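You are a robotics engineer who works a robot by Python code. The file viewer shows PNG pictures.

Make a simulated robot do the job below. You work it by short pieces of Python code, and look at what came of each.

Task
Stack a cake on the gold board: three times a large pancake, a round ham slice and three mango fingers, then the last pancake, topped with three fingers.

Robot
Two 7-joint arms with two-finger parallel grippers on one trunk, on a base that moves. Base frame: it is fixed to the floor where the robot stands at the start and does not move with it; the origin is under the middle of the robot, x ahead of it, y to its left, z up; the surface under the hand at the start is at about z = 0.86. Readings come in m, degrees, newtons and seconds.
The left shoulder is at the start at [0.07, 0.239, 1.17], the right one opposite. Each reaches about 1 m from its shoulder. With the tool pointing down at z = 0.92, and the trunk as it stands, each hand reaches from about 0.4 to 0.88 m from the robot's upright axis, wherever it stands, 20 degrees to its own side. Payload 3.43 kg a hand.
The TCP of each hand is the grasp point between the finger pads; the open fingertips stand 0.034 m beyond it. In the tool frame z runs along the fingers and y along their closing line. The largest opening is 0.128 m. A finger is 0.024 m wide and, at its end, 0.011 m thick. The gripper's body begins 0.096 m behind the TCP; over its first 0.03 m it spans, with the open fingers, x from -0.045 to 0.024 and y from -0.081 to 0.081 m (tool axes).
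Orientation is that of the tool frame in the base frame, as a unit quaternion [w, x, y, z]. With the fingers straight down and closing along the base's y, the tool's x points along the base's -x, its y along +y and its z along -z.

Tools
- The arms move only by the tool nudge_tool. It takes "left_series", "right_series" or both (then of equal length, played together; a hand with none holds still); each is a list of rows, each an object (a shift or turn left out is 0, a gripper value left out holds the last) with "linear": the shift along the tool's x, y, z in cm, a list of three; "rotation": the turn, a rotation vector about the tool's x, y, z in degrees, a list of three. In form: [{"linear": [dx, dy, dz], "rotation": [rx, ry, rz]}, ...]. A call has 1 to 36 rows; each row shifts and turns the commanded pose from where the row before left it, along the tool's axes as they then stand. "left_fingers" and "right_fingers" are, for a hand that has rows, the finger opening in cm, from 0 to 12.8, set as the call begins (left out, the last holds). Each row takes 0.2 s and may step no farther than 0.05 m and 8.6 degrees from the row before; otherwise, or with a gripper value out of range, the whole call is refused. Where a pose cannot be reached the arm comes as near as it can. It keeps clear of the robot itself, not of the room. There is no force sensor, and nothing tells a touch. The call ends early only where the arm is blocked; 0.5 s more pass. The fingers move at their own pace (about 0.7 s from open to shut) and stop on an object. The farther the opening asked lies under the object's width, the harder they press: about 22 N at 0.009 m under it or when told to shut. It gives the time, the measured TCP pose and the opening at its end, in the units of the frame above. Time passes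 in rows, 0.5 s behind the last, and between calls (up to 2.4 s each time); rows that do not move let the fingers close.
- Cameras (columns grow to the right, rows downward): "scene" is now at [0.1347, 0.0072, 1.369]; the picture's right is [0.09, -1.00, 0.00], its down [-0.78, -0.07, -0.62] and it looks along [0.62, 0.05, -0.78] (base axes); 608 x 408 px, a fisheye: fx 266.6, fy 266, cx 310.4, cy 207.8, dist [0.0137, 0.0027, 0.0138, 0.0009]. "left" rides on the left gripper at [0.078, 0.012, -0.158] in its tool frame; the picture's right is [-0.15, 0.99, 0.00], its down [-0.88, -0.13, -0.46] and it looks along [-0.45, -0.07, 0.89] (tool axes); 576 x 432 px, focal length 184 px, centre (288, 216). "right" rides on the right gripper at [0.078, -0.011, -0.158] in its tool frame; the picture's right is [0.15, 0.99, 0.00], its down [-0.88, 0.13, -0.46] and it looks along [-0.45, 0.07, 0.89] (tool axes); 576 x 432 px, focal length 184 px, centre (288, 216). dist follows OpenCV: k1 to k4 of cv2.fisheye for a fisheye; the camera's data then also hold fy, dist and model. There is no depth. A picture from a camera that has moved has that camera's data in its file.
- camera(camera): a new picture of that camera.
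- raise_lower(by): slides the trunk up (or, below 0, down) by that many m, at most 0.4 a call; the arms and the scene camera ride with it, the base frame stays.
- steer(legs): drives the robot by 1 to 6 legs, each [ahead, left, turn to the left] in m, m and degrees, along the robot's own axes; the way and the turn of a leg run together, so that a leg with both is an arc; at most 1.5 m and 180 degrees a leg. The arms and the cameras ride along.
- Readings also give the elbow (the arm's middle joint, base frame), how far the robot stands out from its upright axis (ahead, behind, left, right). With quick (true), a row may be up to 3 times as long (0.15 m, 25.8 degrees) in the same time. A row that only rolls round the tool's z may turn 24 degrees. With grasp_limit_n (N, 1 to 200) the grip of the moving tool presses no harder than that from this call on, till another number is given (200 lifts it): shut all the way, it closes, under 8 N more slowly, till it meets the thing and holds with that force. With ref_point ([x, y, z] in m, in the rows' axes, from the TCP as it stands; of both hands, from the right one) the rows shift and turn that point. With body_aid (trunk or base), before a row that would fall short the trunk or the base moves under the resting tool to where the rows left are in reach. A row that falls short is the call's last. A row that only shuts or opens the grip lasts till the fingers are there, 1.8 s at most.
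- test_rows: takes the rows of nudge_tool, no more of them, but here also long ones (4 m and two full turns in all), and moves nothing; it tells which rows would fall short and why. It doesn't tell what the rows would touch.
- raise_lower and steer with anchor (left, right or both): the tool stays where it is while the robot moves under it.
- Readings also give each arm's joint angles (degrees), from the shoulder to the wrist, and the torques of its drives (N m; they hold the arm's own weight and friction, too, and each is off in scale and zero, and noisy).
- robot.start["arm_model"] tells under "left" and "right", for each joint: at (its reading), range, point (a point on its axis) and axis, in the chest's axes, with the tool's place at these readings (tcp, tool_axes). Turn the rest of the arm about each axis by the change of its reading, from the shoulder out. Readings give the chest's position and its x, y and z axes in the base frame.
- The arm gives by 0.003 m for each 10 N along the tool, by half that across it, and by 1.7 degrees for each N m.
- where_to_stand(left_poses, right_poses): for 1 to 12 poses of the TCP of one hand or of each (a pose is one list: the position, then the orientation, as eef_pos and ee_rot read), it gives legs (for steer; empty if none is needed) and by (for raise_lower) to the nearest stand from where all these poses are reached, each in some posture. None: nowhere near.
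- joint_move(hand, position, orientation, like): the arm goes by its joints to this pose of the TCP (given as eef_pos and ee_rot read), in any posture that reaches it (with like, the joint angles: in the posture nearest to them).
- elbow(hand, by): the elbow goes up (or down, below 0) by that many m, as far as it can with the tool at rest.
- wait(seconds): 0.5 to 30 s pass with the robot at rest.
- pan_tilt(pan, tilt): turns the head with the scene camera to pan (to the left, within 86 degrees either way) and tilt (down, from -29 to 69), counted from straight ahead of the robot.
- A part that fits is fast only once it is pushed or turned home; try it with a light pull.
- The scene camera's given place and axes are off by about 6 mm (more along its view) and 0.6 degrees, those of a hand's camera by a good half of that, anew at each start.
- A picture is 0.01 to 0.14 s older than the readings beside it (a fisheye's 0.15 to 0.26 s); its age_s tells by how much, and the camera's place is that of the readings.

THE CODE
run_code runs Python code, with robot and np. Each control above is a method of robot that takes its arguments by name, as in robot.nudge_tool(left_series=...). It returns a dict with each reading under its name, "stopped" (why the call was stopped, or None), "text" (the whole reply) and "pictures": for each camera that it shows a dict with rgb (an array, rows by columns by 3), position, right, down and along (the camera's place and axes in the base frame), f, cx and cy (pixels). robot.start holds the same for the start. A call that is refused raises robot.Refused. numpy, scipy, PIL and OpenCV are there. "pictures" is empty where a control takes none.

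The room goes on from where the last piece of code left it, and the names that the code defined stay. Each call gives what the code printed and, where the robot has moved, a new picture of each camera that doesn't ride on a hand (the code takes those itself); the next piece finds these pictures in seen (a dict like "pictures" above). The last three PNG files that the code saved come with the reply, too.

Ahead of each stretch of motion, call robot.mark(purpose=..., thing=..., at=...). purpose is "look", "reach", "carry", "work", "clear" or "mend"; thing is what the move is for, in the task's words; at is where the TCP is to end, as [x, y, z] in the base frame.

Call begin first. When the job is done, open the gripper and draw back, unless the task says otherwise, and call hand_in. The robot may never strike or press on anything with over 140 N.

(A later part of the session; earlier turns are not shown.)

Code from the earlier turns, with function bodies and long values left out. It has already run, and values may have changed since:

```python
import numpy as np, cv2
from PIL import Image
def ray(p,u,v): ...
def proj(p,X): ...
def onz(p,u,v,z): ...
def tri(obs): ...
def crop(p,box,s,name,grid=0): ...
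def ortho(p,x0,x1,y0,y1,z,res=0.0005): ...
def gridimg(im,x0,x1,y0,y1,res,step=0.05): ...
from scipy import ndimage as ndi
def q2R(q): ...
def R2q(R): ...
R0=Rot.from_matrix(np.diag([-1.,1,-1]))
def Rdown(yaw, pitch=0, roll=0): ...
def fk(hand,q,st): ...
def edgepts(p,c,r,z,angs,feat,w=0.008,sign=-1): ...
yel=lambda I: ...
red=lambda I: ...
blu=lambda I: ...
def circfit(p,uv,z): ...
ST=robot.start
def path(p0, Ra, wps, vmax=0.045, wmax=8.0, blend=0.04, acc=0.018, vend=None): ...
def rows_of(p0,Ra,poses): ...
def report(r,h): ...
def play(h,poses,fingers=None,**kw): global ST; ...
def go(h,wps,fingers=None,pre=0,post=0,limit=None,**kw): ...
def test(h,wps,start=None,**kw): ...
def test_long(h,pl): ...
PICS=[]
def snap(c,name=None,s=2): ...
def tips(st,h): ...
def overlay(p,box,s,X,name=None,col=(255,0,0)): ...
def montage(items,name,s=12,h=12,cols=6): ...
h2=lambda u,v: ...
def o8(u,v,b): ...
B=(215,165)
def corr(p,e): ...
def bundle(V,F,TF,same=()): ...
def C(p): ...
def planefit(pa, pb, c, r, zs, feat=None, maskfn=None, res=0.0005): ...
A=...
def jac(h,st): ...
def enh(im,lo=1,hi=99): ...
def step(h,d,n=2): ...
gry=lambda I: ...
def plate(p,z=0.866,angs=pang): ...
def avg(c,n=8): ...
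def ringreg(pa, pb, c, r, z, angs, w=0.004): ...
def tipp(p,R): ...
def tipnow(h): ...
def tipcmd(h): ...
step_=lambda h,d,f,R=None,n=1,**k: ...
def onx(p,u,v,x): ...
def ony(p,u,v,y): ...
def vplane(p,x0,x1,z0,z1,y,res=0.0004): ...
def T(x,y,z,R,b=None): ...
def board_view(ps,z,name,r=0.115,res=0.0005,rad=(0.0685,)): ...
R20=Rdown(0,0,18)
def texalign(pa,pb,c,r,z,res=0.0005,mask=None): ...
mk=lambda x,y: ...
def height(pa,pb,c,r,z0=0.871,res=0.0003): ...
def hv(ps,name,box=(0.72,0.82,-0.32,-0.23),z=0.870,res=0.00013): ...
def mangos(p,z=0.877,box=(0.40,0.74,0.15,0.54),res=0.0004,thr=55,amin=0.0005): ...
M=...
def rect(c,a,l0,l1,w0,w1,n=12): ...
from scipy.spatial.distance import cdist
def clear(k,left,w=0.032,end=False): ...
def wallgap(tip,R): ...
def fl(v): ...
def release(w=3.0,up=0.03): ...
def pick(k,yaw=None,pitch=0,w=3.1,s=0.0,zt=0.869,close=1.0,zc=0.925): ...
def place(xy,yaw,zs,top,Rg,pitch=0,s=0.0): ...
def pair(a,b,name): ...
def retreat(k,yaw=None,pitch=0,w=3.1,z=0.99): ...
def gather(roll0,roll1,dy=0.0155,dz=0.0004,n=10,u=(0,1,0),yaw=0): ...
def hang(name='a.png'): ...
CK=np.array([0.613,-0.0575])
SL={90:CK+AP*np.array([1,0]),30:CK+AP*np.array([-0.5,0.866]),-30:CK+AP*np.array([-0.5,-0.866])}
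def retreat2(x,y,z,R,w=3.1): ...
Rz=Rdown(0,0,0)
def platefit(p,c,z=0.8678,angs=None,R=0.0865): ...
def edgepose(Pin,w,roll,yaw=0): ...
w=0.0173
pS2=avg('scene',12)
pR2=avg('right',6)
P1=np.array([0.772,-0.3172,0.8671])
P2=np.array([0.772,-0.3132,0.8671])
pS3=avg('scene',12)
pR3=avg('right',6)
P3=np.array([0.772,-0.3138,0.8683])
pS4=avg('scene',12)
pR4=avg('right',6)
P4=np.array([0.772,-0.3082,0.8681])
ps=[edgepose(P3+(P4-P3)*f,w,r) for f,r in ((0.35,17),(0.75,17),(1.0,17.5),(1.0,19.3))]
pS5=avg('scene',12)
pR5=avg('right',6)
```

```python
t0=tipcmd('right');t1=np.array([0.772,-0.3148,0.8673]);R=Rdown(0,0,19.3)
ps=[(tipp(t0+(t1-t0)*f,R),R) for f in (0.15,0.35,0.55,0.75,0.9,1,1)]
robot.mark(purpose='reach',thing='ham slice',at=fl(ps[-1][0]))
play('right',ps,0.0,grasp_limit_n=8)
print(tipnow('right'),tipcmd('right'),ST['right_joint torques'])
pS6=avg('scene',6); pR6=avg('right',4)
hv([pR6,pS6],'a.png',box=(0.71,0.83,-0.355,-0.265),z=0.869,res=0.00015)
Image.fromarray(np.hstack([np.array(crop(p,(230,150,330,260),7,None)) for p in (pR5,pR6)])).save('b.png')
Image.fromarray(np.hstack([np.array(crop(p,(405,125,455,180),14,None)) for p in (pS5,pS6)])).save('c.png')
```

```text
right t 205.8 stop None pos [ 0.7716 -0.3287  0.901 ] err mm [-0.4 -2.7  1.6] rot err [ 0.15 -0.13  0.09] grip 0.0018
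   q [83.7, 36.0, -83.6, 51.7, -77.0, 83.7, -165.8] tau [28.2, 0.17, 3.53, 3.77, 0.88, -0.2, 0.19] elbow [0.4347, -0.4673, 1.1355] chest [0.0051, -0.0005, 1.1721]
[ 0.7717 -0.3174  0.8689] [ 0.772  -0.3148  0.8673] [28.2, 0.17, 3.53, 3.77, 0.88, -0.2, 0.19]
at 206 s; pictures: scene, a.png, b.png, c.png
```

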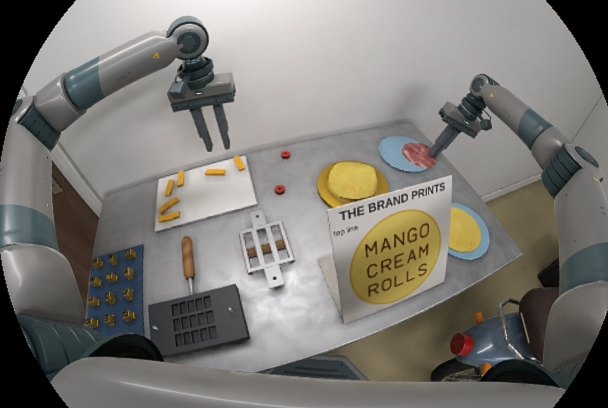

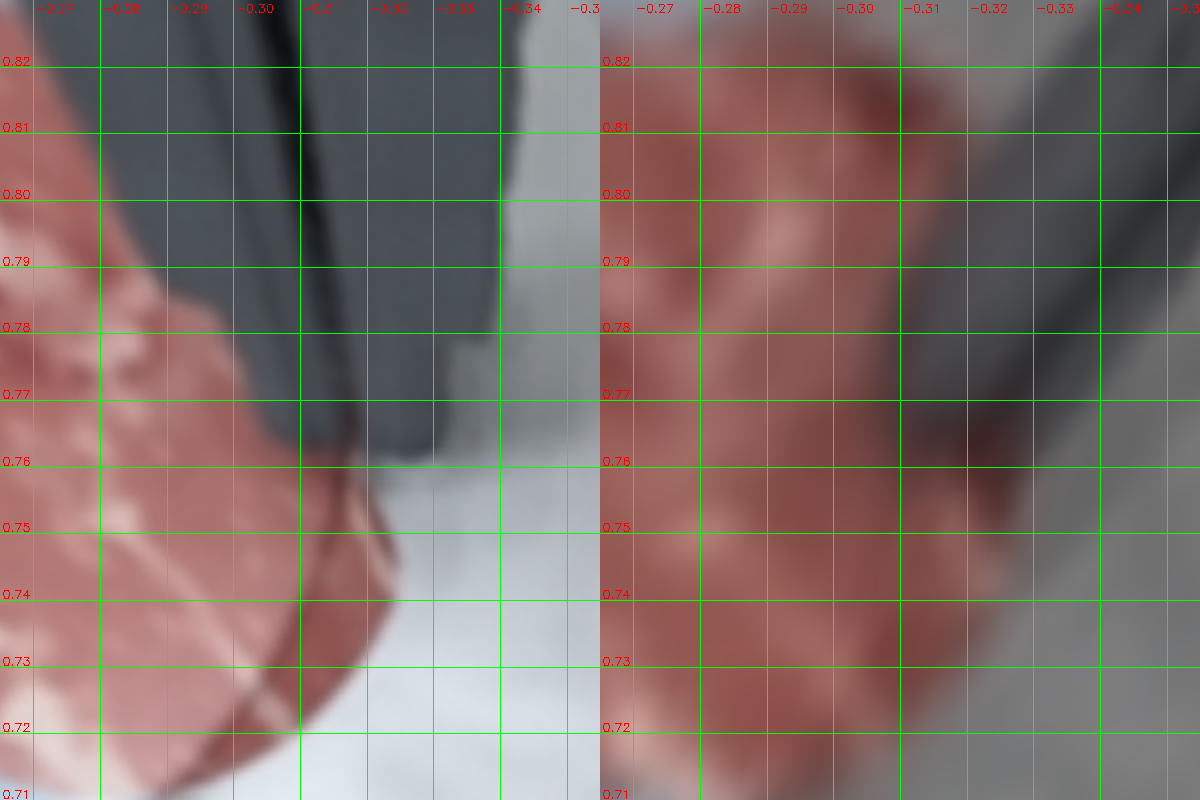

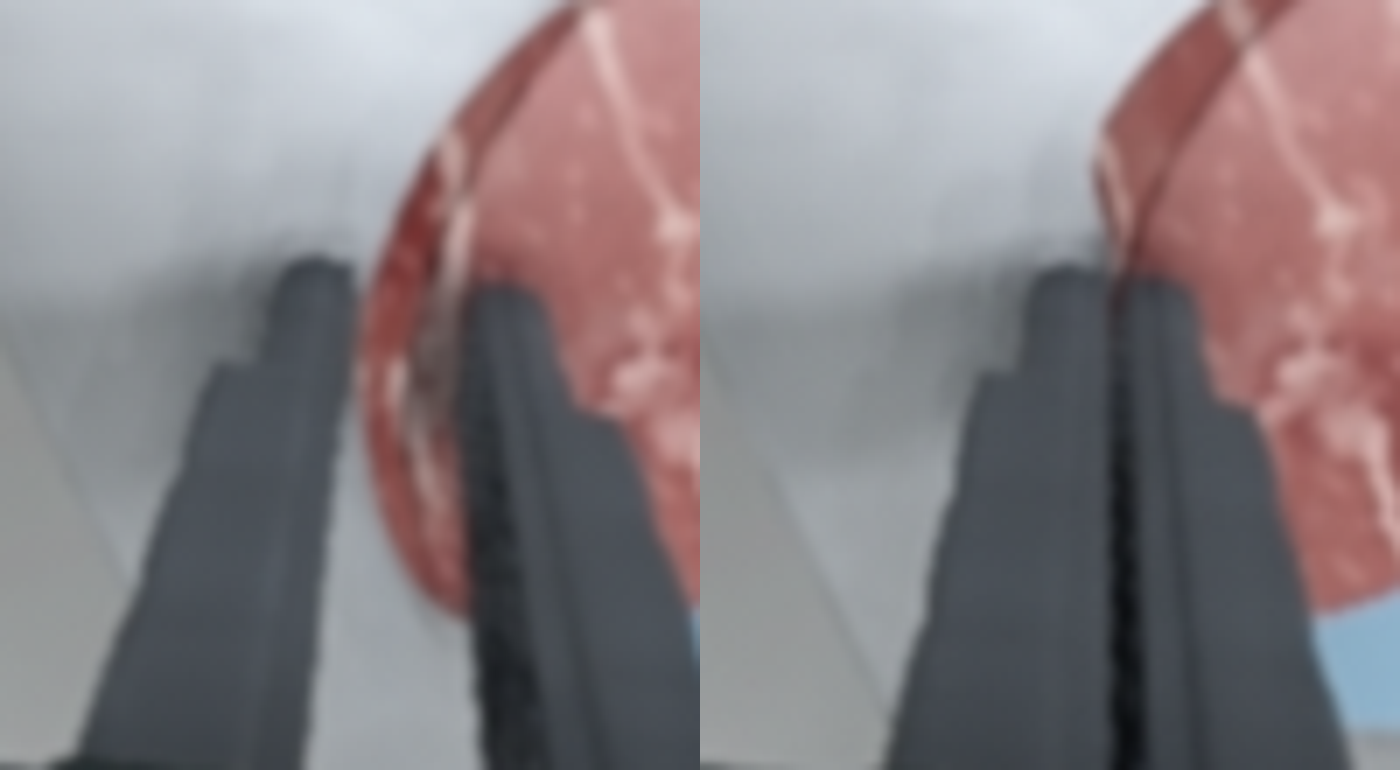

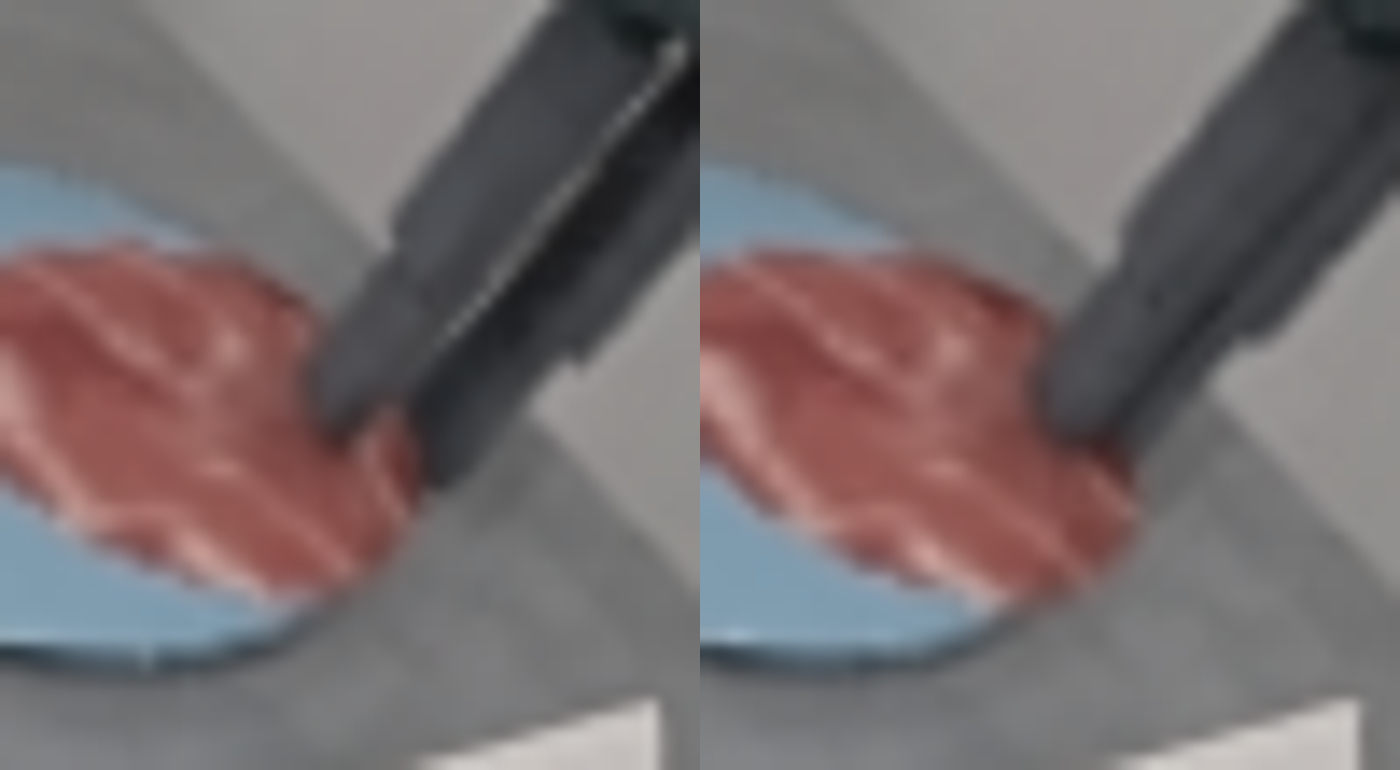

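```python
for n in ('Rd','Rz','Rh','R20','Rn'): print(n,np.round((globals()[n]*R0.inv()).as_euler('ZYX',degrees=True),1))
t=tipcmd('right')
e=T(0.612,0.008,1.03,Rz)
robot.mark(purpose='carry',thing='ham slice',at=fl(e[0]))
go('right',[T(t[0],t[1]+0.008,t[2]+0.04,Rdown(0,0,14),0.03),T(0.768,-0.268,0.965,Rdown(0,0,4)),T(0.755,-0.245,1.012,Rz)],vmax=0.025,acc=0.005)
p=avg('right',2);s=avg('scene',2);l=avg('left',2)
Image.fromarray(np.hstack([np.array(crop(p,(190,110,370,290),4,None)),np.array(crop(s,(350,70,470,190),6,None))])).save('a.png')
```

```text
Rd [0. 0. 0.]
Rz [0. 0. 0.]
Rh [0.  0.  1.5]
R20 [ 0.  0. 18.]
Rn [  0.   0. -18.]
right t 208.5 stop None pos [ 0.756  -0.2449  1.0465] err mm [1.  0.1 0.5] rot err [ 0.11  0.   -0.11] grip 0.0018
   q [100.9, 27.7, -92.4, 62.3, -82.7, 96.8, -145.1] tau [32.82, -1.49, 4.81, 1.98, 0.17, -0.06, 0.11] elbow [0.4565, -0.4082, 1.2406] chest [0.005, 0.0009, 1.1669]
at 209 s; pictures: scene, a.png
```

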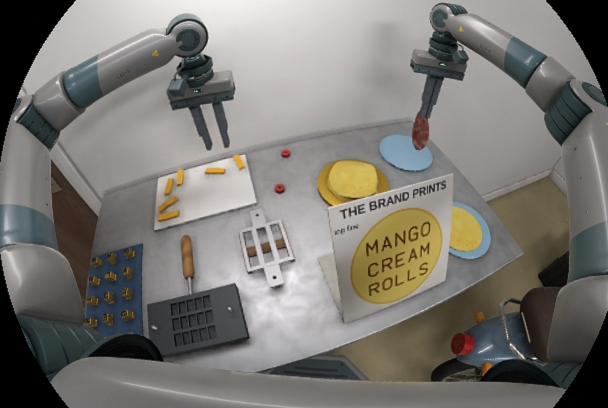

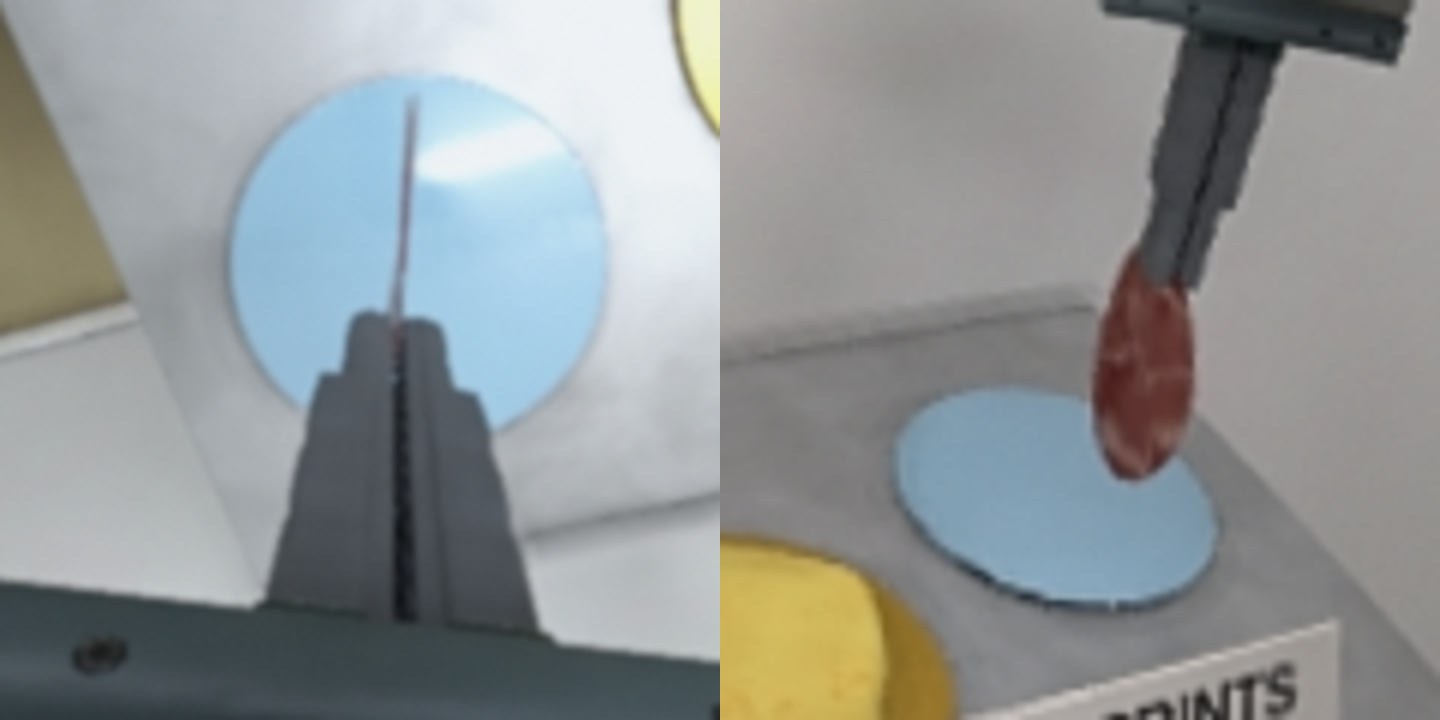

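```python
go('right',[T(0.66,-0.13,1.036,Rz),T(0.613,-0.04,1.036,Rz),T(0.613,0.004,1.026,Rz)],vmax=0.03,acc=0.005)
p,s,l=hang('a.png')
board_view([p,s],0.899,'b.png',rad=(0.06,0.0685))
print(tipnow('right'))
```

```text
right t 213.2 stop None pos [0.6122 0.004  1.0587] err mm [-0.8  0.  -1.3] rot err [ 0.11  0.   -0.11] grip 0.0018
   q [102.6, 13.9, -89.0, 87.1, -78.1, 94.6, -106.1] tau [29.58, 0.76, 6.28, 0.72, 0.37, -0.35, 0.13] elbow [0.4837, -0.3079, 1.2627] chest [0.0049, 0.0027, 1.1715]
[0.6122 0.0041 1.0247]
at 214 s; pictures: scene, a.png, b.png
```

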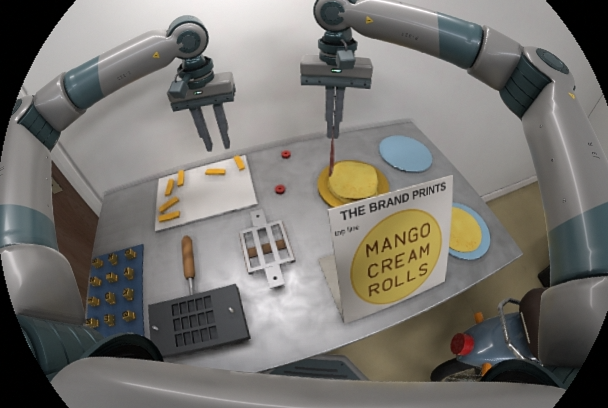

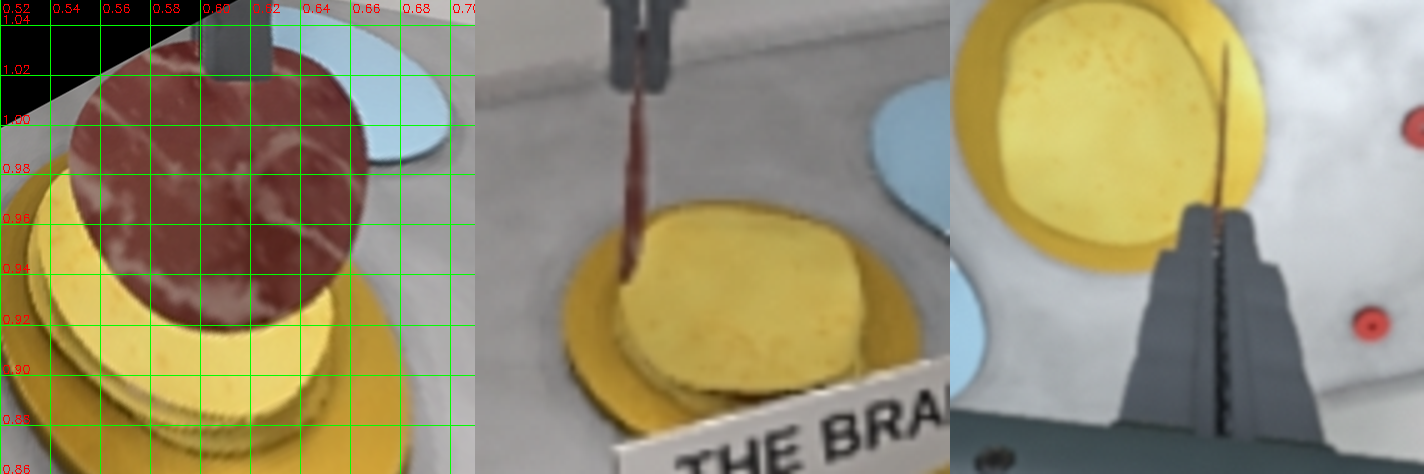

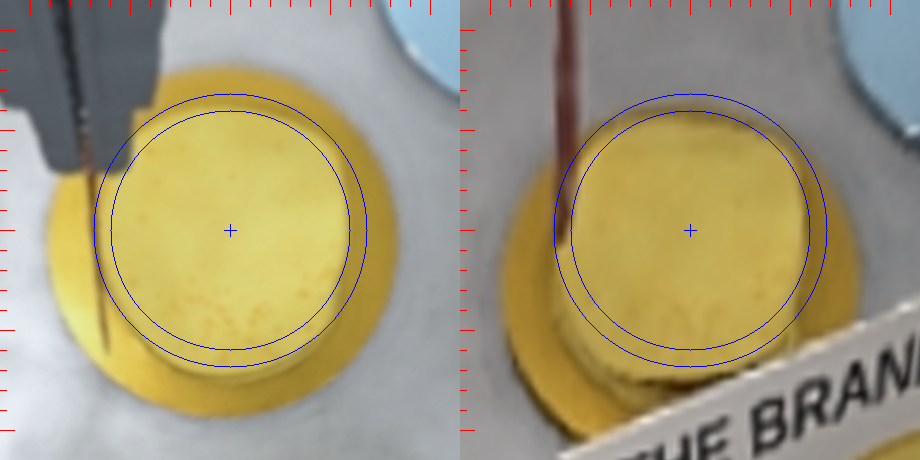

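```python
e=T(0.6165,-0.098,0.915,R20)
robot.mark(purpose='carry',thing='ham slice',at=fl(e[0]))
go('right',[T(0.6165,0.002,1.003,Rz,0.008),T(0.6165,-0.05,0.955,Rdown(0,0,6)),e],vmax=0.014,acc=0.004)
p=avg('right',3);s=avg('scene',3);l=avg('left',2)
board_view([p,s,l],0.90,'b.png',rad=(0.06,0.0685))
print(tipnow('right'))
```

```text
right t 217.9 stop None pos [ 0.6161 -0.1089  0.9453] err mm [-0.4 -0.4 -2. ] rot err [-0.05  0.11  0.02] grip 0.0018
   q [88.1, 36.6, -86.9, 100.3, -83.2, 76.1, -117.2] tau [28.24, -0.95, 7.3, 2.16, 0.39, -0.45, 0.22] elbow [0.435, -0.4708, 1.1628] chest [0.0057, -0.0003, 1.1709]
[ 0.616  -0.0984  0.913 ]
at 218 s; pictures: scene, b.png
```

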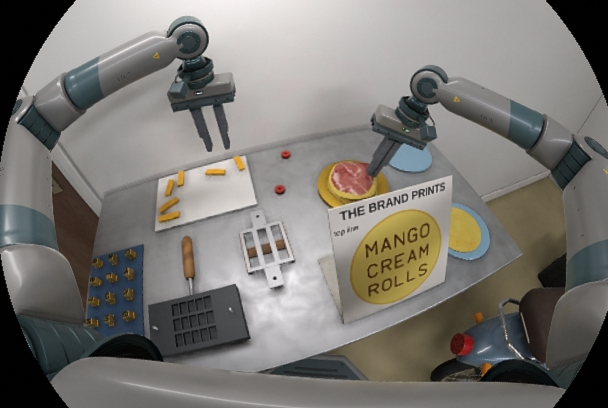

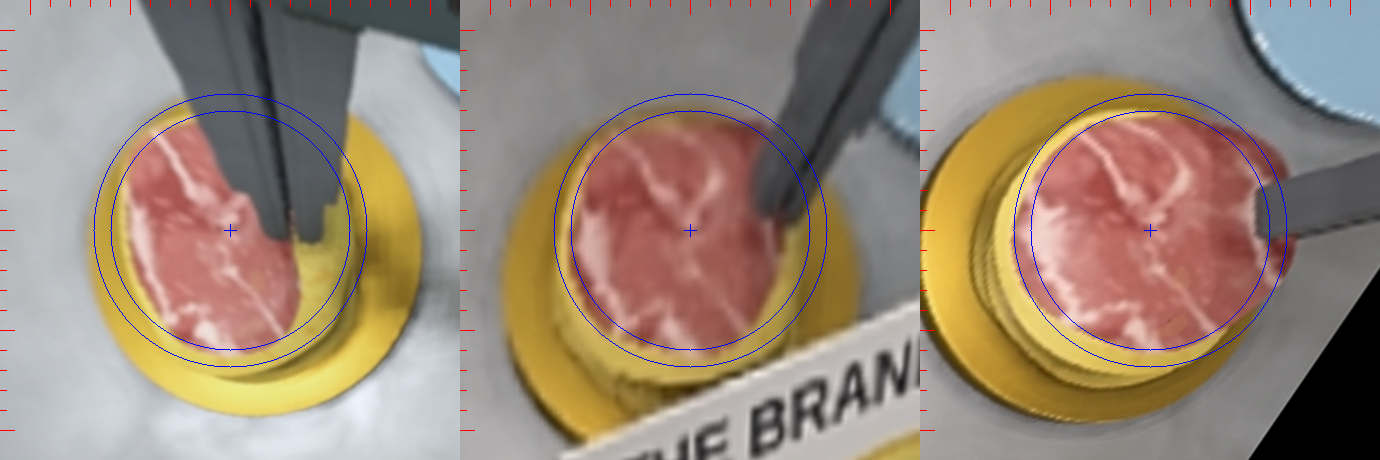

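```python
e=T(0.616,-0.135,0.955,Rdown(0,0,14))
robot.mark(purpose='clear',thing='ham slice',at=fl(e[0]))
go('right',[T(0.6165,-0.106,0.932,R20,0.01),e],fingers=2.8,pre=1,limit=200,vmax=0.02,acc=0.005)
p=avg('right',3);s=avg('scene',3);l=avg('left',2)
board_view([p,s,l],0.901,'b.png',rad=(0.06,0.0685))
```

```text
right t 220.1 stop None pos [ 0.6171 -0.1436  0.988 ] err mm [ 1.1 -0.4  0. ] rot err [ 0.02 -0.21 -0.14] grip 0.0277
   q [92.3, 38.8, -86.1, 100.5, -80.9, 82.3, -118.1] tau [27.64, -1.61, 6.69, 1.91, 0.32, -0.27, 0.17] elbow [0.422, -0.4846, 1.1891] chest [0.0058, -0.0003, 1.1709]
at 220 s; pictures: scene, b.png
```

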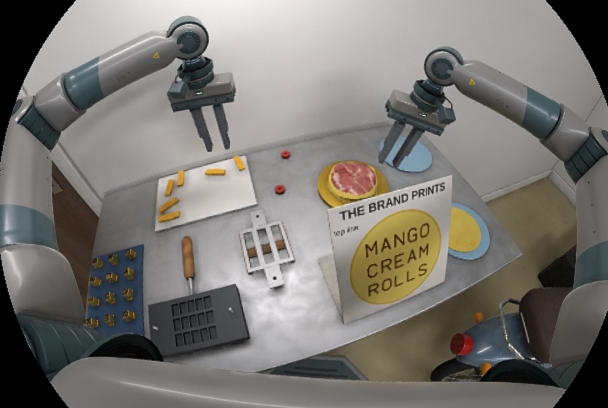

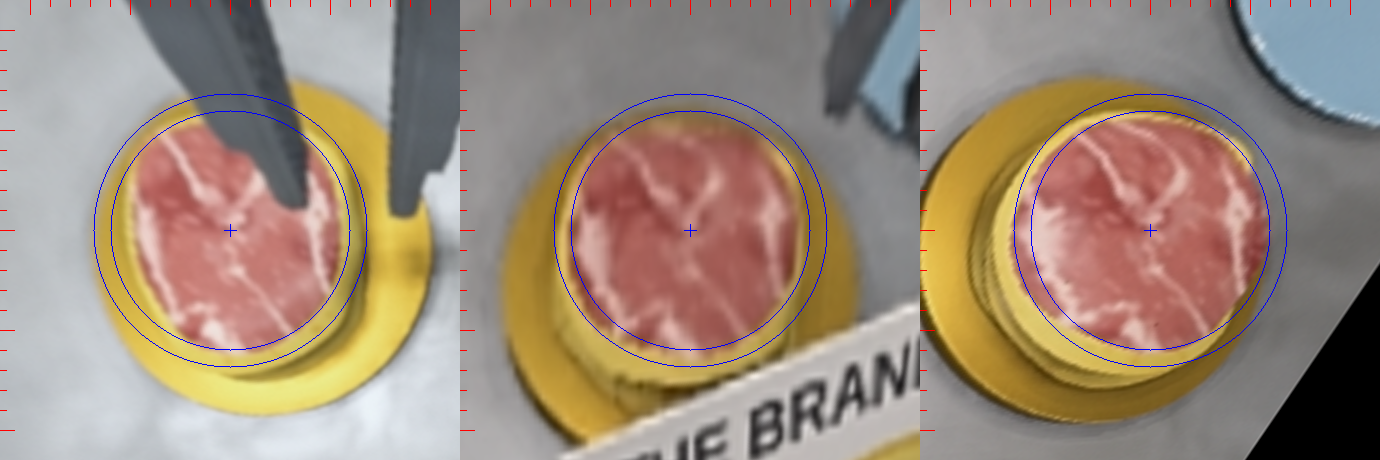

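```python
pR7=avg('right',6);pS7=avg('scene',10);pL7=avg('left',6)
print(SL,CK)
for c in [(0.613,-0.0575),(0.613,-0.03),(0.613,-0.015),(0.64,-0.035),(0.585,-0.035),(0.582,-0.0575),(0.57,-0.0575),(0.585,-0.085),(0.60,-0.10),(0.645,-0.06),(0.63,-0.10)]:
    out=[]
    for a,b in ((pL7,pR7),(pL7,pS7),(pR7,pS7)):
        try:
            h=height(a,b,np.array(c),0.012,0.900); out.append((float(h[0]),float(h[2])))
        except Exception as ex: out.append(None)
    print(c,[(o[0],round(o[1],2)) if o else None for o in out])
print(M)
print(mangos(pL7,0.872))
Image.fromarray(pL7['rgb']).resize((1152,864),Image.BICUBIC).save('a.png')
```

```text
{90: array([ 0.644 , -0.0575]), 30: array([ 0.5975, -0.0307]), -30: array([ 0.5975, -0.0843])} [ 0.613  -0.0575]
(0.613, -0.0575) [(900.49, 0.2), (900.92, 0.43), (898.61, 0.44)]
(0.613, -0.03) [(898.61, 1.14), (900.1, 0.98), (899.17, 0.73)]
(0.613, -0.015) [(898.05, 1.18), (897.13, 0.69), (895.83, 1.27)]
(0.64, -0.035) [(901.77, 0.24), (902.63, 0.4), (899.78, 0.33)]
(0.585, -0.035) [(896.14, 0.81), (899.62, 0.95), (902.35, 1.18)]
(0.582, -0.0575) [(901.49, 0.36), (902.86, 0.56), (899.97, 0.67)]
(0.57, -0.0575) [(900.91, 0.31), (901.96, 0.39), (900.1, 0.32)]
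(0.585, -0.085) [(901.04, 0.44), (901.69, 0.44), (899.8, 0.61)]
(0.6, -0.1) [(900.91, 0.32), (902.01, 0.38), (898.82, 0.3)]
(0.645, -0.06) [(901.12, 0.37), (902.31, 0.59), (899.4, 0.48)]
(0.63, -0.1) [(900.7, 0.36), (902.1, 0.44), (898.57, 0.49)]
{1: (0.5975, 0.2198, 23), 2: (0.6735, 0.2639, 33.3), 3: (0.5967, 0.2731, 82.8), 4: (0.6335, 0.3254, 91), 5: (0.5282, 0.2676, 97), 6: (0.5363, 0.3295, 22.5), 7: (0.5083, 0.3616, 9), 8: (0.602, 0.3823, 15.7), 9: (0.6035, 0.4283, 23.3), 10: (0.568, 0.4503, 14.2), 11: (0.5065, 0.4245, -41), 12: (0.4675, 0.4057, 112)}
[[  0.6767   0.2642  32.4762   0.06     0.0193]
 [  0.6353   0.3378  89.4877   0.0369   0.0195]
 [  0.6065   0.4303  22.0421   0.0617   0.02  ]
 [  0.5694   0.453   14.3149   0.06     0.0204]
 [  0.5073   0.4271 -40.8042   0.06     0.0201]
 [  0.468    0.4079 112.4853   0.0608   0.0189]]
at 220 s; pictures: a.png
```

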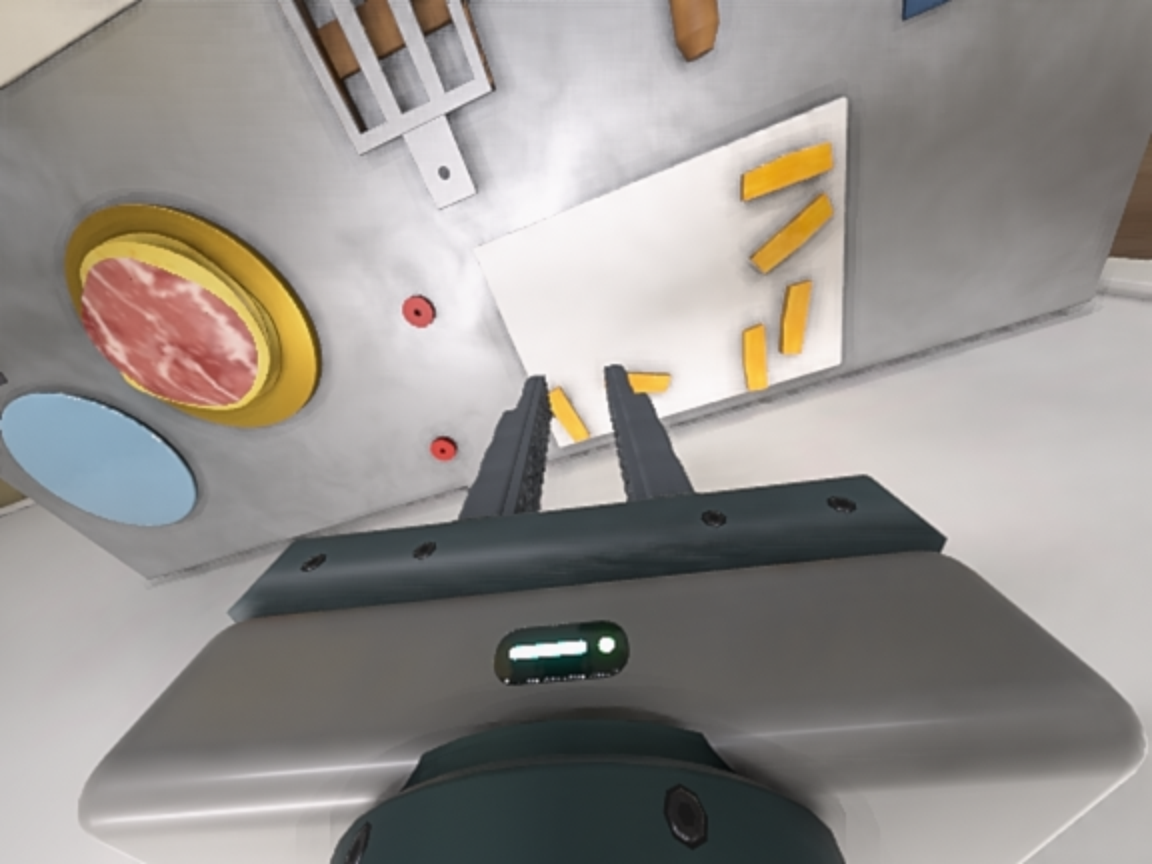

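```python
for i,p in enumerate(PICS):
    if p['cam']=='left':
        st=p['st'];tip=np.array(st['left_eef_pos'])+q2R(st['left_ee_rot']).apply([0,0,0.034])
        print(i,round(st.get('time',0),1) if 'time' in st else '',np.round(tip,4),st.get('left_gripper',st.get('left_opening',None)),np.round(st['left_joint torques'][:2],1))
print([k for k in ST.keys()])
```

```text
24  [0.5441 0.2599 1.0698] None [25.  -0.8]
27  [0.5441 0.2594 1.0699] None [25.6 -0.5]
30  [0.5421 0.2613 1.0692] None [25.8 -1. ]
33  [0.5422 0.2613 1.0692] None [25.6  0.3]
36  [0.5426 0.2613 1.0703] None [26.  -0.4]
39  [0.5426 0.2612 1.0704] None [24.8 -1.3]
40  [0.597  0.2728 0.8697] None [25.9  0.5]
41  [ 0.6458 -0.0582  0.893 ] None [31.9 -0.2]
43  [ 0.6445 -0.0604  0.8781] None [32.3 -1. ]
44  [0.5975 0.2207 0.8708] None [27.2 -0.4]
45  [ 0.5975 -0.0324  0.8767] None [31.2 -0.1]
46  [0.504  0.3601 0.8703] None [19.  0.]
47  [ 0.5948 -0.0836  0.8775] None [30.5 -1.1]
54  [0.5354 0.3289 0.8702] None [21.7 -0.3]
55  [ 0.5955 -0.0305  0.8888] None [31.4  0.5]
56  [0.5264 0.268  0.8693] None [24.  -0.1]
57  [ 0.644  -0.057   0.8899] None [32.2 -0.7]
58  [0.5999 0.3827 0.8704] None [21.7 -0.7]
59  [ 0.5956 -0.0839  0.8916] None [30.7 -0.2]
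62  [0.5887 0.2653 1.0006] None [25.8 -1.8]
['stopped', 'text', 'time_s', 'left_eef_pos', 'left_ee_rot', 'left_grip_width', 'left_joint angles', 'left_joint torques', 'left_elbow', 'right_eef_pos', 'right_ee_rot', 'right_grip_width', 'right_joint angles', 'right_joint torques', 'right_elbow', "right joints allow a turn about the tool's z of", 'trunk travel left (down, up)', 'robot x, y, heading', 'stands out', 'chest position', 'chest axes', 'head pan, tilt', 'pictures']
at 220 s; pictures: none, as the robot has not moved
```

```python
def handpts(side=1):
    import itertools
    b=[(x,y,z) for x in (-0.045,0.03) for y in np.linspace(-0.09,0.09,7) for z in (-0.096,-0.13,-0.17)]
    c=[(x,y+0.012*side,z) for x in (0.05,0.078,0.105) for y in (-0.03,0,0.03) for z in (-0.145,-0.17,-0.20)]
    return np.array(b+c)
SA=np.array([0.366,0.006,1.075]);SB=np.array([0.461,-0.2135,1.075])
def signgap(pos,R,side=1):
    P=R.apply(handpts(side))+pos
    u=(SB-SA);L=np.linalg.norm(u);u/=L;n=np.array([-u[1],u[0],0]);n*=np.sign(n[0])
    S=np.array([SA+u*t+n*k*0.3*h-[0,0,h] for t in np.linspace(0,L,25) for h in np.linspace(0,0.2,15) for k in (-1,1)])
    return round(cdist(P,S).min()*1000)
for pitch in (14,16,18,20):
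    R=Rdown(33.3,pitch);g=np.array([0.6735,0.2639,0.869+0.012*np.sin(np.radians(pitch))])
    ax=R.apply([0,0,1]);top=g-ax*(0.93-g[2])/-ax[2]
    R2=Rdown(30,pitch)
    print(pitch,'wall',wallgap(g,R),wallgap(top,R),'sign',signgap(tipp((*SL[30],0.907),R2),R2),signgap(tipp((*SL[30],0.957),R2),R2))
left=[2,4,9,10,11,12]
for k in left: print(k,[clear(k,left,w) for w in (0.032,0.029,0.026)])
e=T(0.60,-0.30,0.99,Rz);print(signgap(*e,-1))
```

```text
14 wall 25 39 sign 41 57
16 wall 29 46 sign 35 51
18 wall 34 52 sign 28 44
20 wall 35 56 sign 22 37
2 [(4, np.float64(16.6)), (4, np.float64(18.1)), (4, np.float64(19.6))]
4 [(2, np.float64(39.8)), (2, np.float64(40.6)), (2, np.float64(41.4))]
9 [(10, np.float64(0.2)), (10, np.float64(0.1)), (10, np.float64(0.2))]
10 [(9, np.float64(0.1)), (9, np.float64(0.3)), (9, np.float64(0.3))]
11 [(12, np.float64(4.7)), (12, np.float64(6.1)), (12, np.float64(7.5))]
12 [(11, np.float64(1.7)), (11, np.float64(2.6)), (11, np.float64(3.9))]
118
at 220 s; pictures: none, as the robot has not moved
```

```python
e=T(0.595,-0.315,0.98,Rdown(0,0,8))
robot.mark(purpose='clear',thing='ham slice',at=fl(e[0]))
go('right',[e],vmax=0.04,acc=0.012)
a,top,Rg=pick(2,pitch=15,w=3.1,zc=0.935)
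b=snap('left')
pair(a,b,'a.png'); print(ST['left_grip_width'])
```

```text
right t 222.0 stop None pos [ 0.5939 -0.3195  1.0127] err mm [-1.1  0.2 -1. ] rot err [ 0.38  0.01 -0.11] grip 0.0277
   q [96.9, 55.5, -87.3, 101.6, -78.9, 91.3, -132.8] tau [25.29, -1.88, 7.07, 1.38, 0.32, -0.12, 0.19] elbow [0.3378, -0.5734, 1.2011] chest [0.0041, 0.0002, 1.1679]
left t 224.2 stop None pos [0.6654 0.2591 0.9051] err mm [-0.7  0.   0.2] rot err [-0.05 -0.14  0.34] grip 0.0311
   q [92.0, 41.3, -97.8, 101.3, -105.0, 84.3, -85.0] tau [27.77, -1.27, 8.49, -0.2, -0.5, 0.06, -0.09] elbow [0.4124, 0.4987, 1.1735] chest [0.0038, -0.0008, 1.1672]
left t 225.4 stop None pos [0.6655 0.2587 0.9051] err mm [-0.6 -0.4  0.2] rot err [0.13 0.16 0.12] grip 0.0181
   q [92.0, 41.2, -97.8, 101.1, -104.9, 84.5, -85.1] tau [28.81, 0.8, 9.27, 0.57, -0.22, 0.14, -0.11] elbow [0.4113, 0.4975, 1.1734] chest [0.0038, -0.0009, 1.1672]
0.0181
at 225 s; pictures: scene, a.png
```

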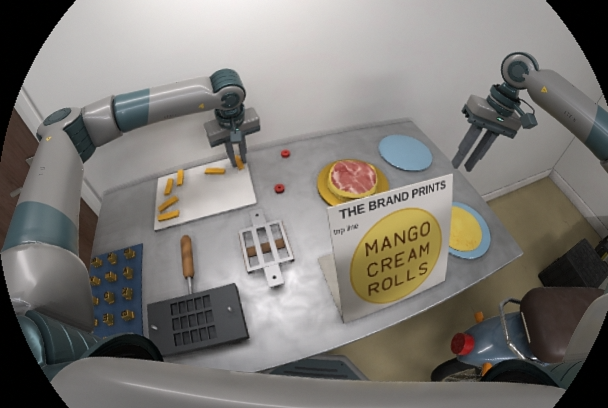

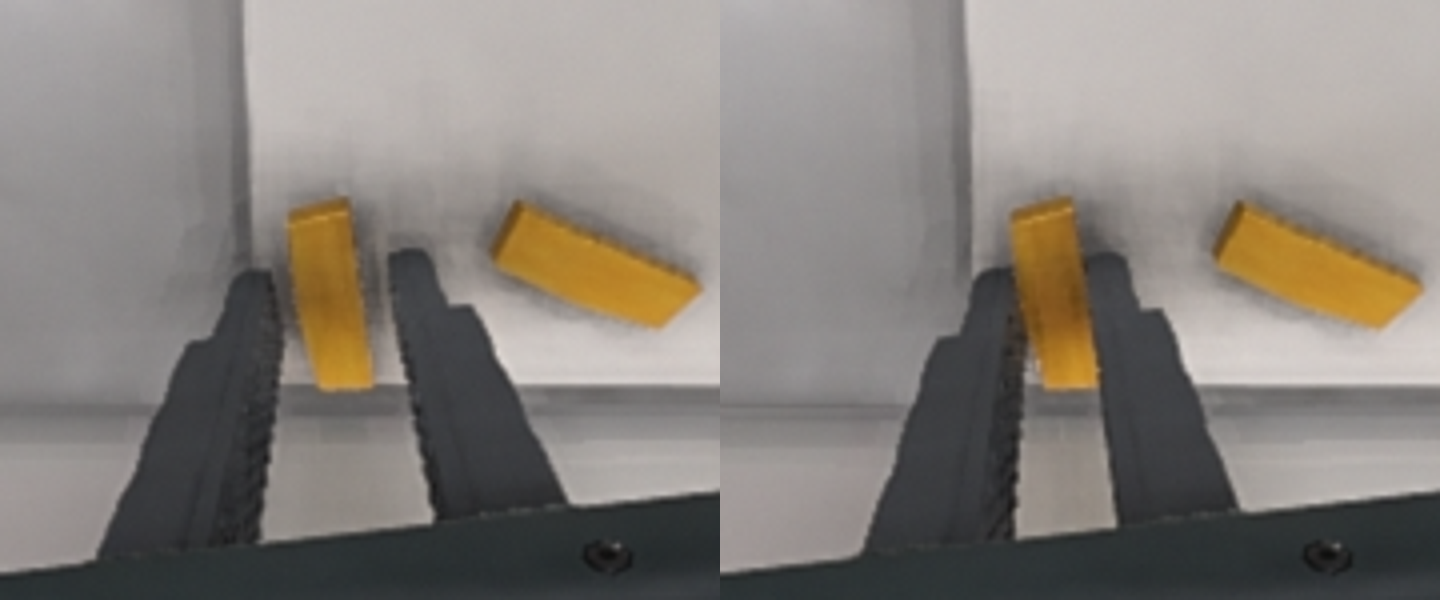

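```python
b=place(SL[30],30,0.903,top+[0,0,0.012],Rg,pitch=15)
r_=avg('right',2);s_=avg('scene',2)
pair(a,b,'a.png');board_view([b,s_,r_],0.906,'b.png',rad=(0.06,))
```

```text
left t 228.7 stop None pos [ 0.5894 -0.0347  0.9398] err mm [-0.5  0.4  0.9] rot err [-0.14  0.09  0.14] grip 0.0181
   q [94.9, 8.6, -95.5, 98.6, -99.1, 91.8, -59.7] tau [29.19, -0.09, 7.6, -0.39, -0.46, 0.05, -0.05] elbow [0.4975, 0.2729, 1.2012] chest [0.0056, -0.0023, 1.1663]
tip [ 0.597  -0.0304  0.9069]
at 229 s; pictures: scene, a.png, b.png
```

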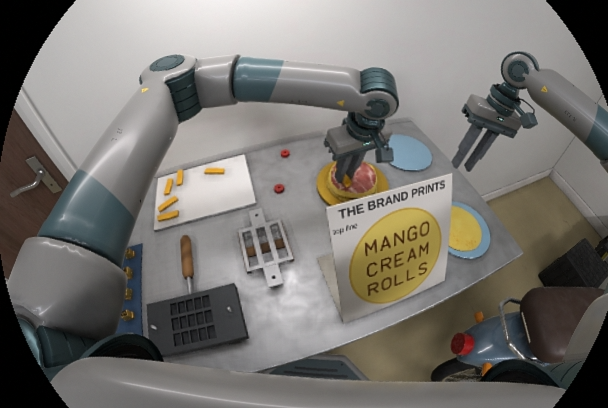

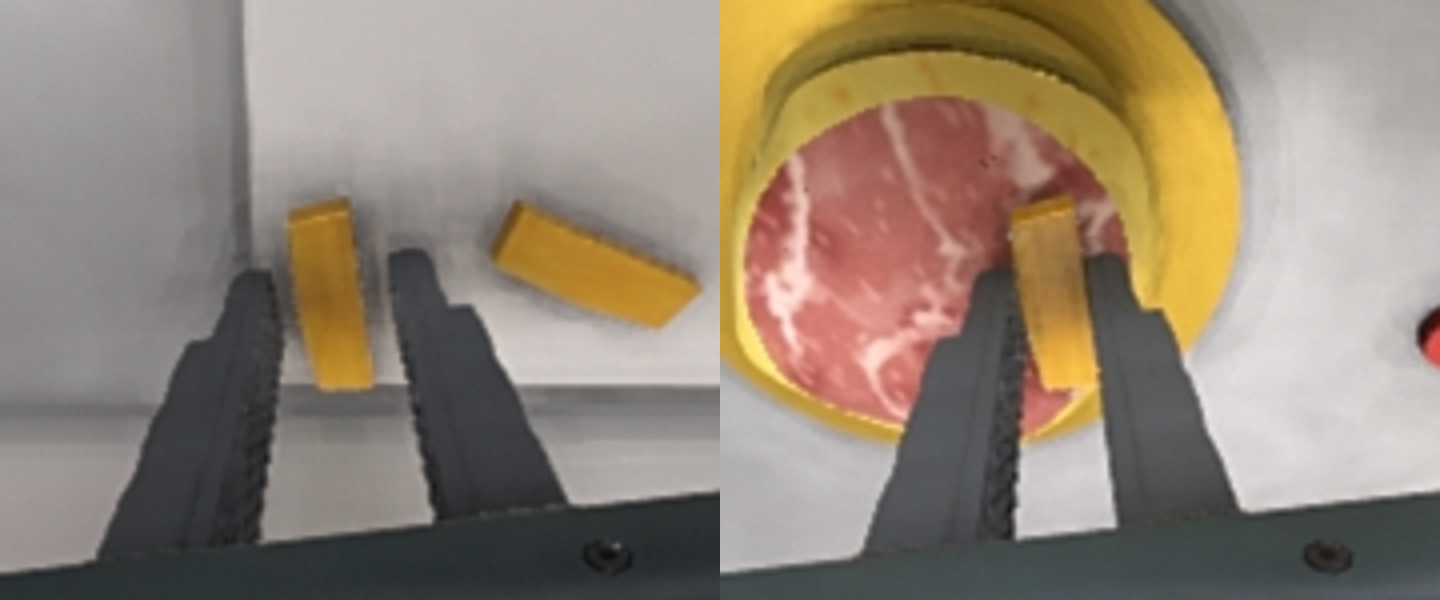

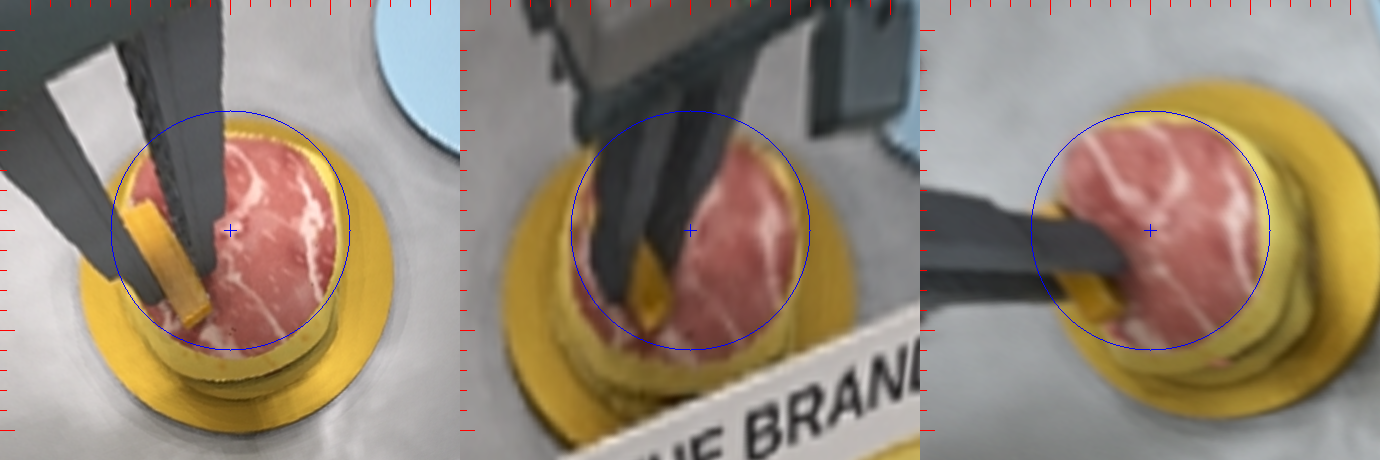

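```python
def clear_s(k,left,w,s,yaw=None):
    x,y,a=M[k];a=a if yaw is None else yaw
    fg=np.vstack([rect((x,y),a,s-0.012,s+0.012,w/2,w/2+0.011),rect((x,y),a,s-0.012,s+0.012,-w/2-0.011,-w/2)])
    d={j:cdist(fg,rect(M[j][:2],M[j][2],-0.0295,0.0295,-0.009,0.009)).min() for j in left if j!=k}
    j=min(d,key=d.get); return j,round(float(d[j])*1000,1)
print([clear_s(12,[4,9,10,11],0.028,s) for s in (0,-0.004,-0.007)])
release(2.8)
c0=snap('left')
a,top,Rg=pick(12,w=2.8,s=-0.005,zc=0.935)
b=snap('left')
pair(a,b,'a.png'); print(ST['left_grip_width'])
s_=avg('scene',2);r_=avg('right',2);board_view([c0,s_,r_],0.911,'b.png',rad=(0.06,))
```

```text
[(11, 3.1), (11, 5.0), (11, 6.3)]
left t 230.2 stop None pos [ 0.5842 -0.0376  0.9686] err mm [1.  1.3 0.7] rot err [-0.25  0.07  0.12] grip 0.0284
   q [97.1, 8.3, -93.8, 99.1, -96.6, 93.6, -59.4] tau [29.49, 0.36, 8.4, -1.19, -0.19, 0.32, -0.24] elbow [0.497, 0.2669, 1.2165] chest [0.0056, -0.0023, 1.1663]
left t 234.0 stop None pos [0.4675 0.4005 0.9044] err mm [-1.9 -0.6  1.4] rot err [ 0.09 -0.06 -0.08] grip 0.0284
   q [86.5, 73.0, -91.2, 123.7, -93.7, 86.8, -17.1] tau [15.28, 0.86, 8.16, 0.99, -0.11, -0.11, -0.09] elbow [0.2236, 0.6391, 1.1625] chest [0.0048, 0.0005, 1.1719]
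left t 235.0 stop None pos [0.4674 0.4009 0.9044] err mm [-2.  -0.2  1.4] rot err [-0.   -0.   -0.08] grip 0.0184
   q [86.5, 73.1, -91.2, 123.6, -93.6, 86.8, -17.3] tau [16.22, 0.33, 7.92, -0.03, -0.06, 0.05, -0.07] elbow [0.2236, 0.6391, 1.1625] chest [0.0048, 0.0005, 1.1719]
0.0184
at 235 s; pictures: scene, a.png, b.png
```

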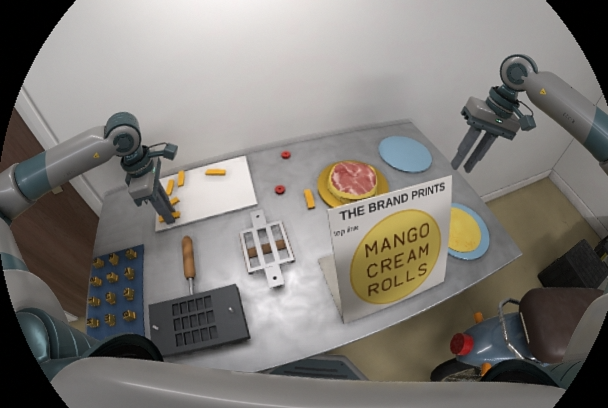

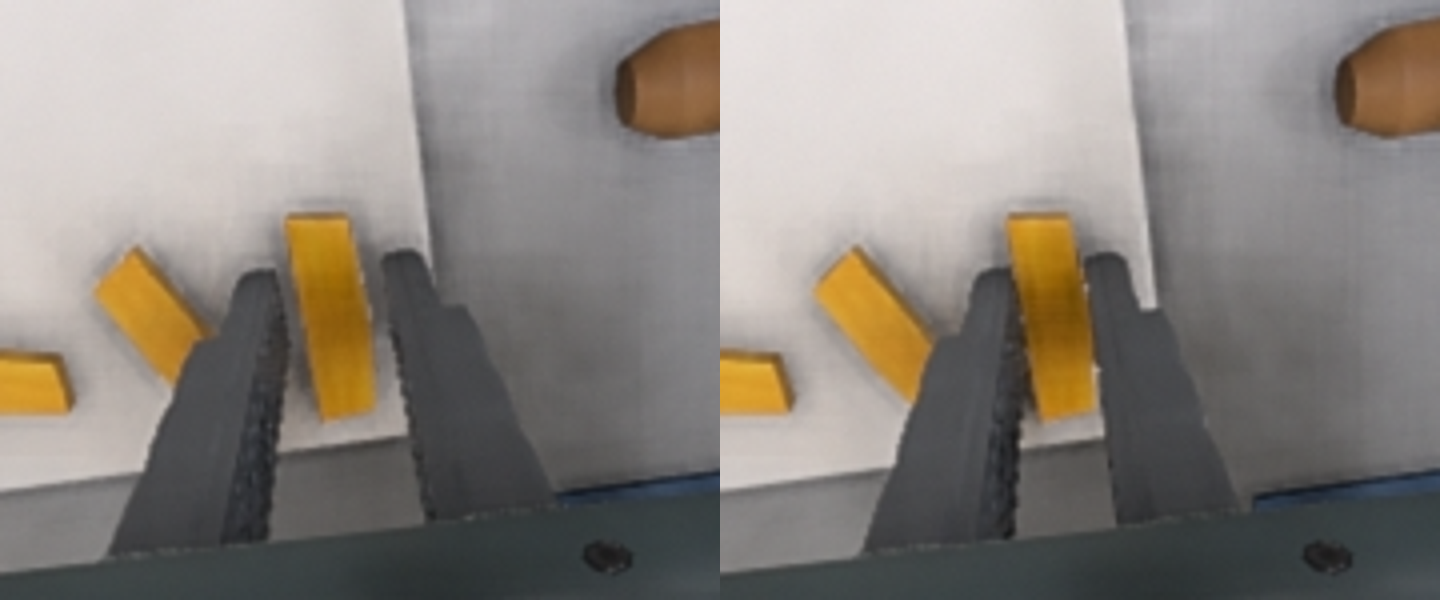

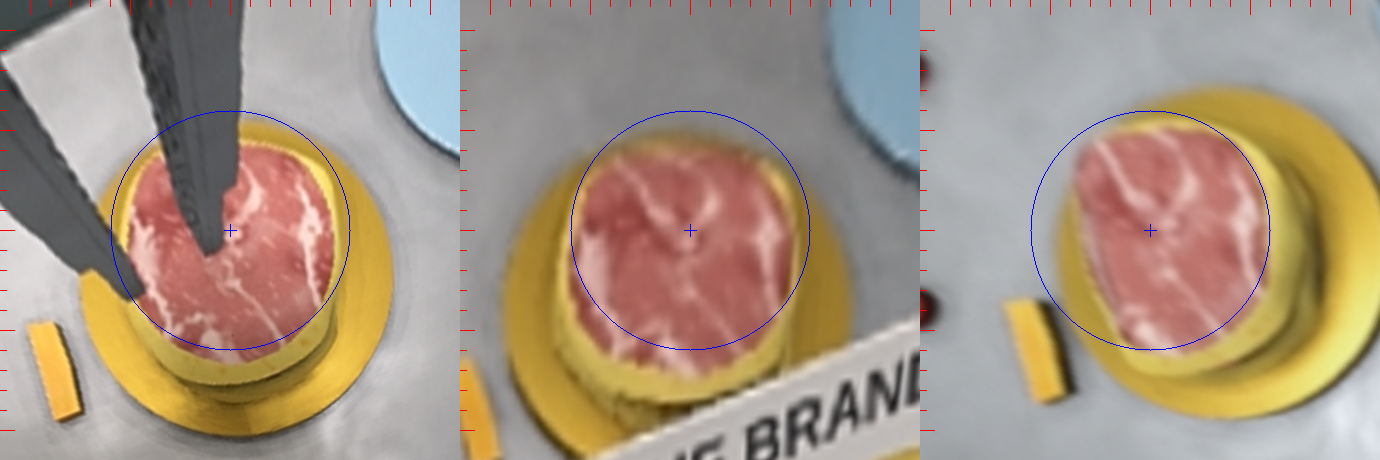

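```python
pR8=avg('right',6);pS8=avg('scene',10)
def sweep(ps,box,zs,res=0.0005,win=7,pairs=None):
    cost=[]
    for z in zs:
        ims=[ortho(C(p),*box,z,res).astype(np.float32) for p in ps]
        fs=[];ms=[]
        for im in ims:
            g=np.log(im[...,1]+10)
            sat=(im.max(2)-im.min(2))/(im.max(2)+1)
            bad=ndi.binary_dilation((sat<0.22)&(im.max(2)<125),iterations=4)
            g=ndi.gaussian_filter(g,2.0)-ndi.gaussian_filter(g,9)
            fs.append(g);ms.append(~bad)
        tot=0;wt=0
        for i,j in (pairs or [(i,j) for i in range(len(ps)) for j in range(i)]):
            m=(ms[i]&ms[j]).astype(np.float32);G=lambda I:ndi.gaussian_filter(I*m,win)
            ncc=G(fs[i]*fs[j])/np.sqrt(G(fs[i]**2)*G(fs[j]**2)+1e-12)
            tot=tot+ncc*m;wt=wt+m
        cost.append(np.where(wt>0,tot/np.maximum(wt,1),-1))
    cost=np.array(cost);return np.array(zs)[cost.argmax(0)],cost.max(0)
box=(0.535,0.695,-0.14,0.02)
Z,Q=sweep([c0,pL7,pR7,pR8],box,np.arange(0.880,0.9101,0.0005))
import matplotlib
def zshow(Z,Q,box,res,lo,hi,q=0.45):
    im=cv2.applyColorMap(np.clip((Z-lo)/(hi-lo)*255,0,255).astype(np.uint8),cv2.COLORMAP_JET)[...,::-1].copy();im[Q<q]=60
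    im=cv2.resize(im,None,fx=2,fy=2,interpolation=cv2.INTER_NEAREST)
    return gridimg(im,*box,res/2,0.02)
A=zshow(Z,Q,box,0.0005,0.885,0.905)
B=gridimg(ortho(C(c0),*box,0.901,0.00025),*box,0.00025,0.02)
h=min(A.shape[0],B.shape[0]);Image.fromarray(np.hstack([A[:h],B[:h]])).save('a.png')
np.set_printoptions(linewidth=220)
print('y:',np.round(np.arange(0.01,-0.131,-0.01)*1000).astype(int))
for x in np.arange(0.68,0.539,-0.01):
    print(round(x,2),' '.join(('%5.1f'%(Z[int((box[1]-x)/0.0005),int((box[3]-y)/0.0005)]*1000-800) if Q[int((box[1]-x)/0.0005),int((box[3]-y)/0.0005)]>0.5 else '   . ') for y in np.arange(0.01,-0.131,-0.01)))
Image.fromarray(np.hstack([np.array(crop(pL7,(20,90,180,230),5,None)),np.array(crop(pR8,(370,130,530,270),5,None))])).save('b.png')
```

```text
Traceback (most recent call last):
  File "code107", line 22, in <module>
    import matplotlib
ModuleNotFoundError: No module named 'matplotlib'
at 235 s; pictures: none, as the robot has not moved
```

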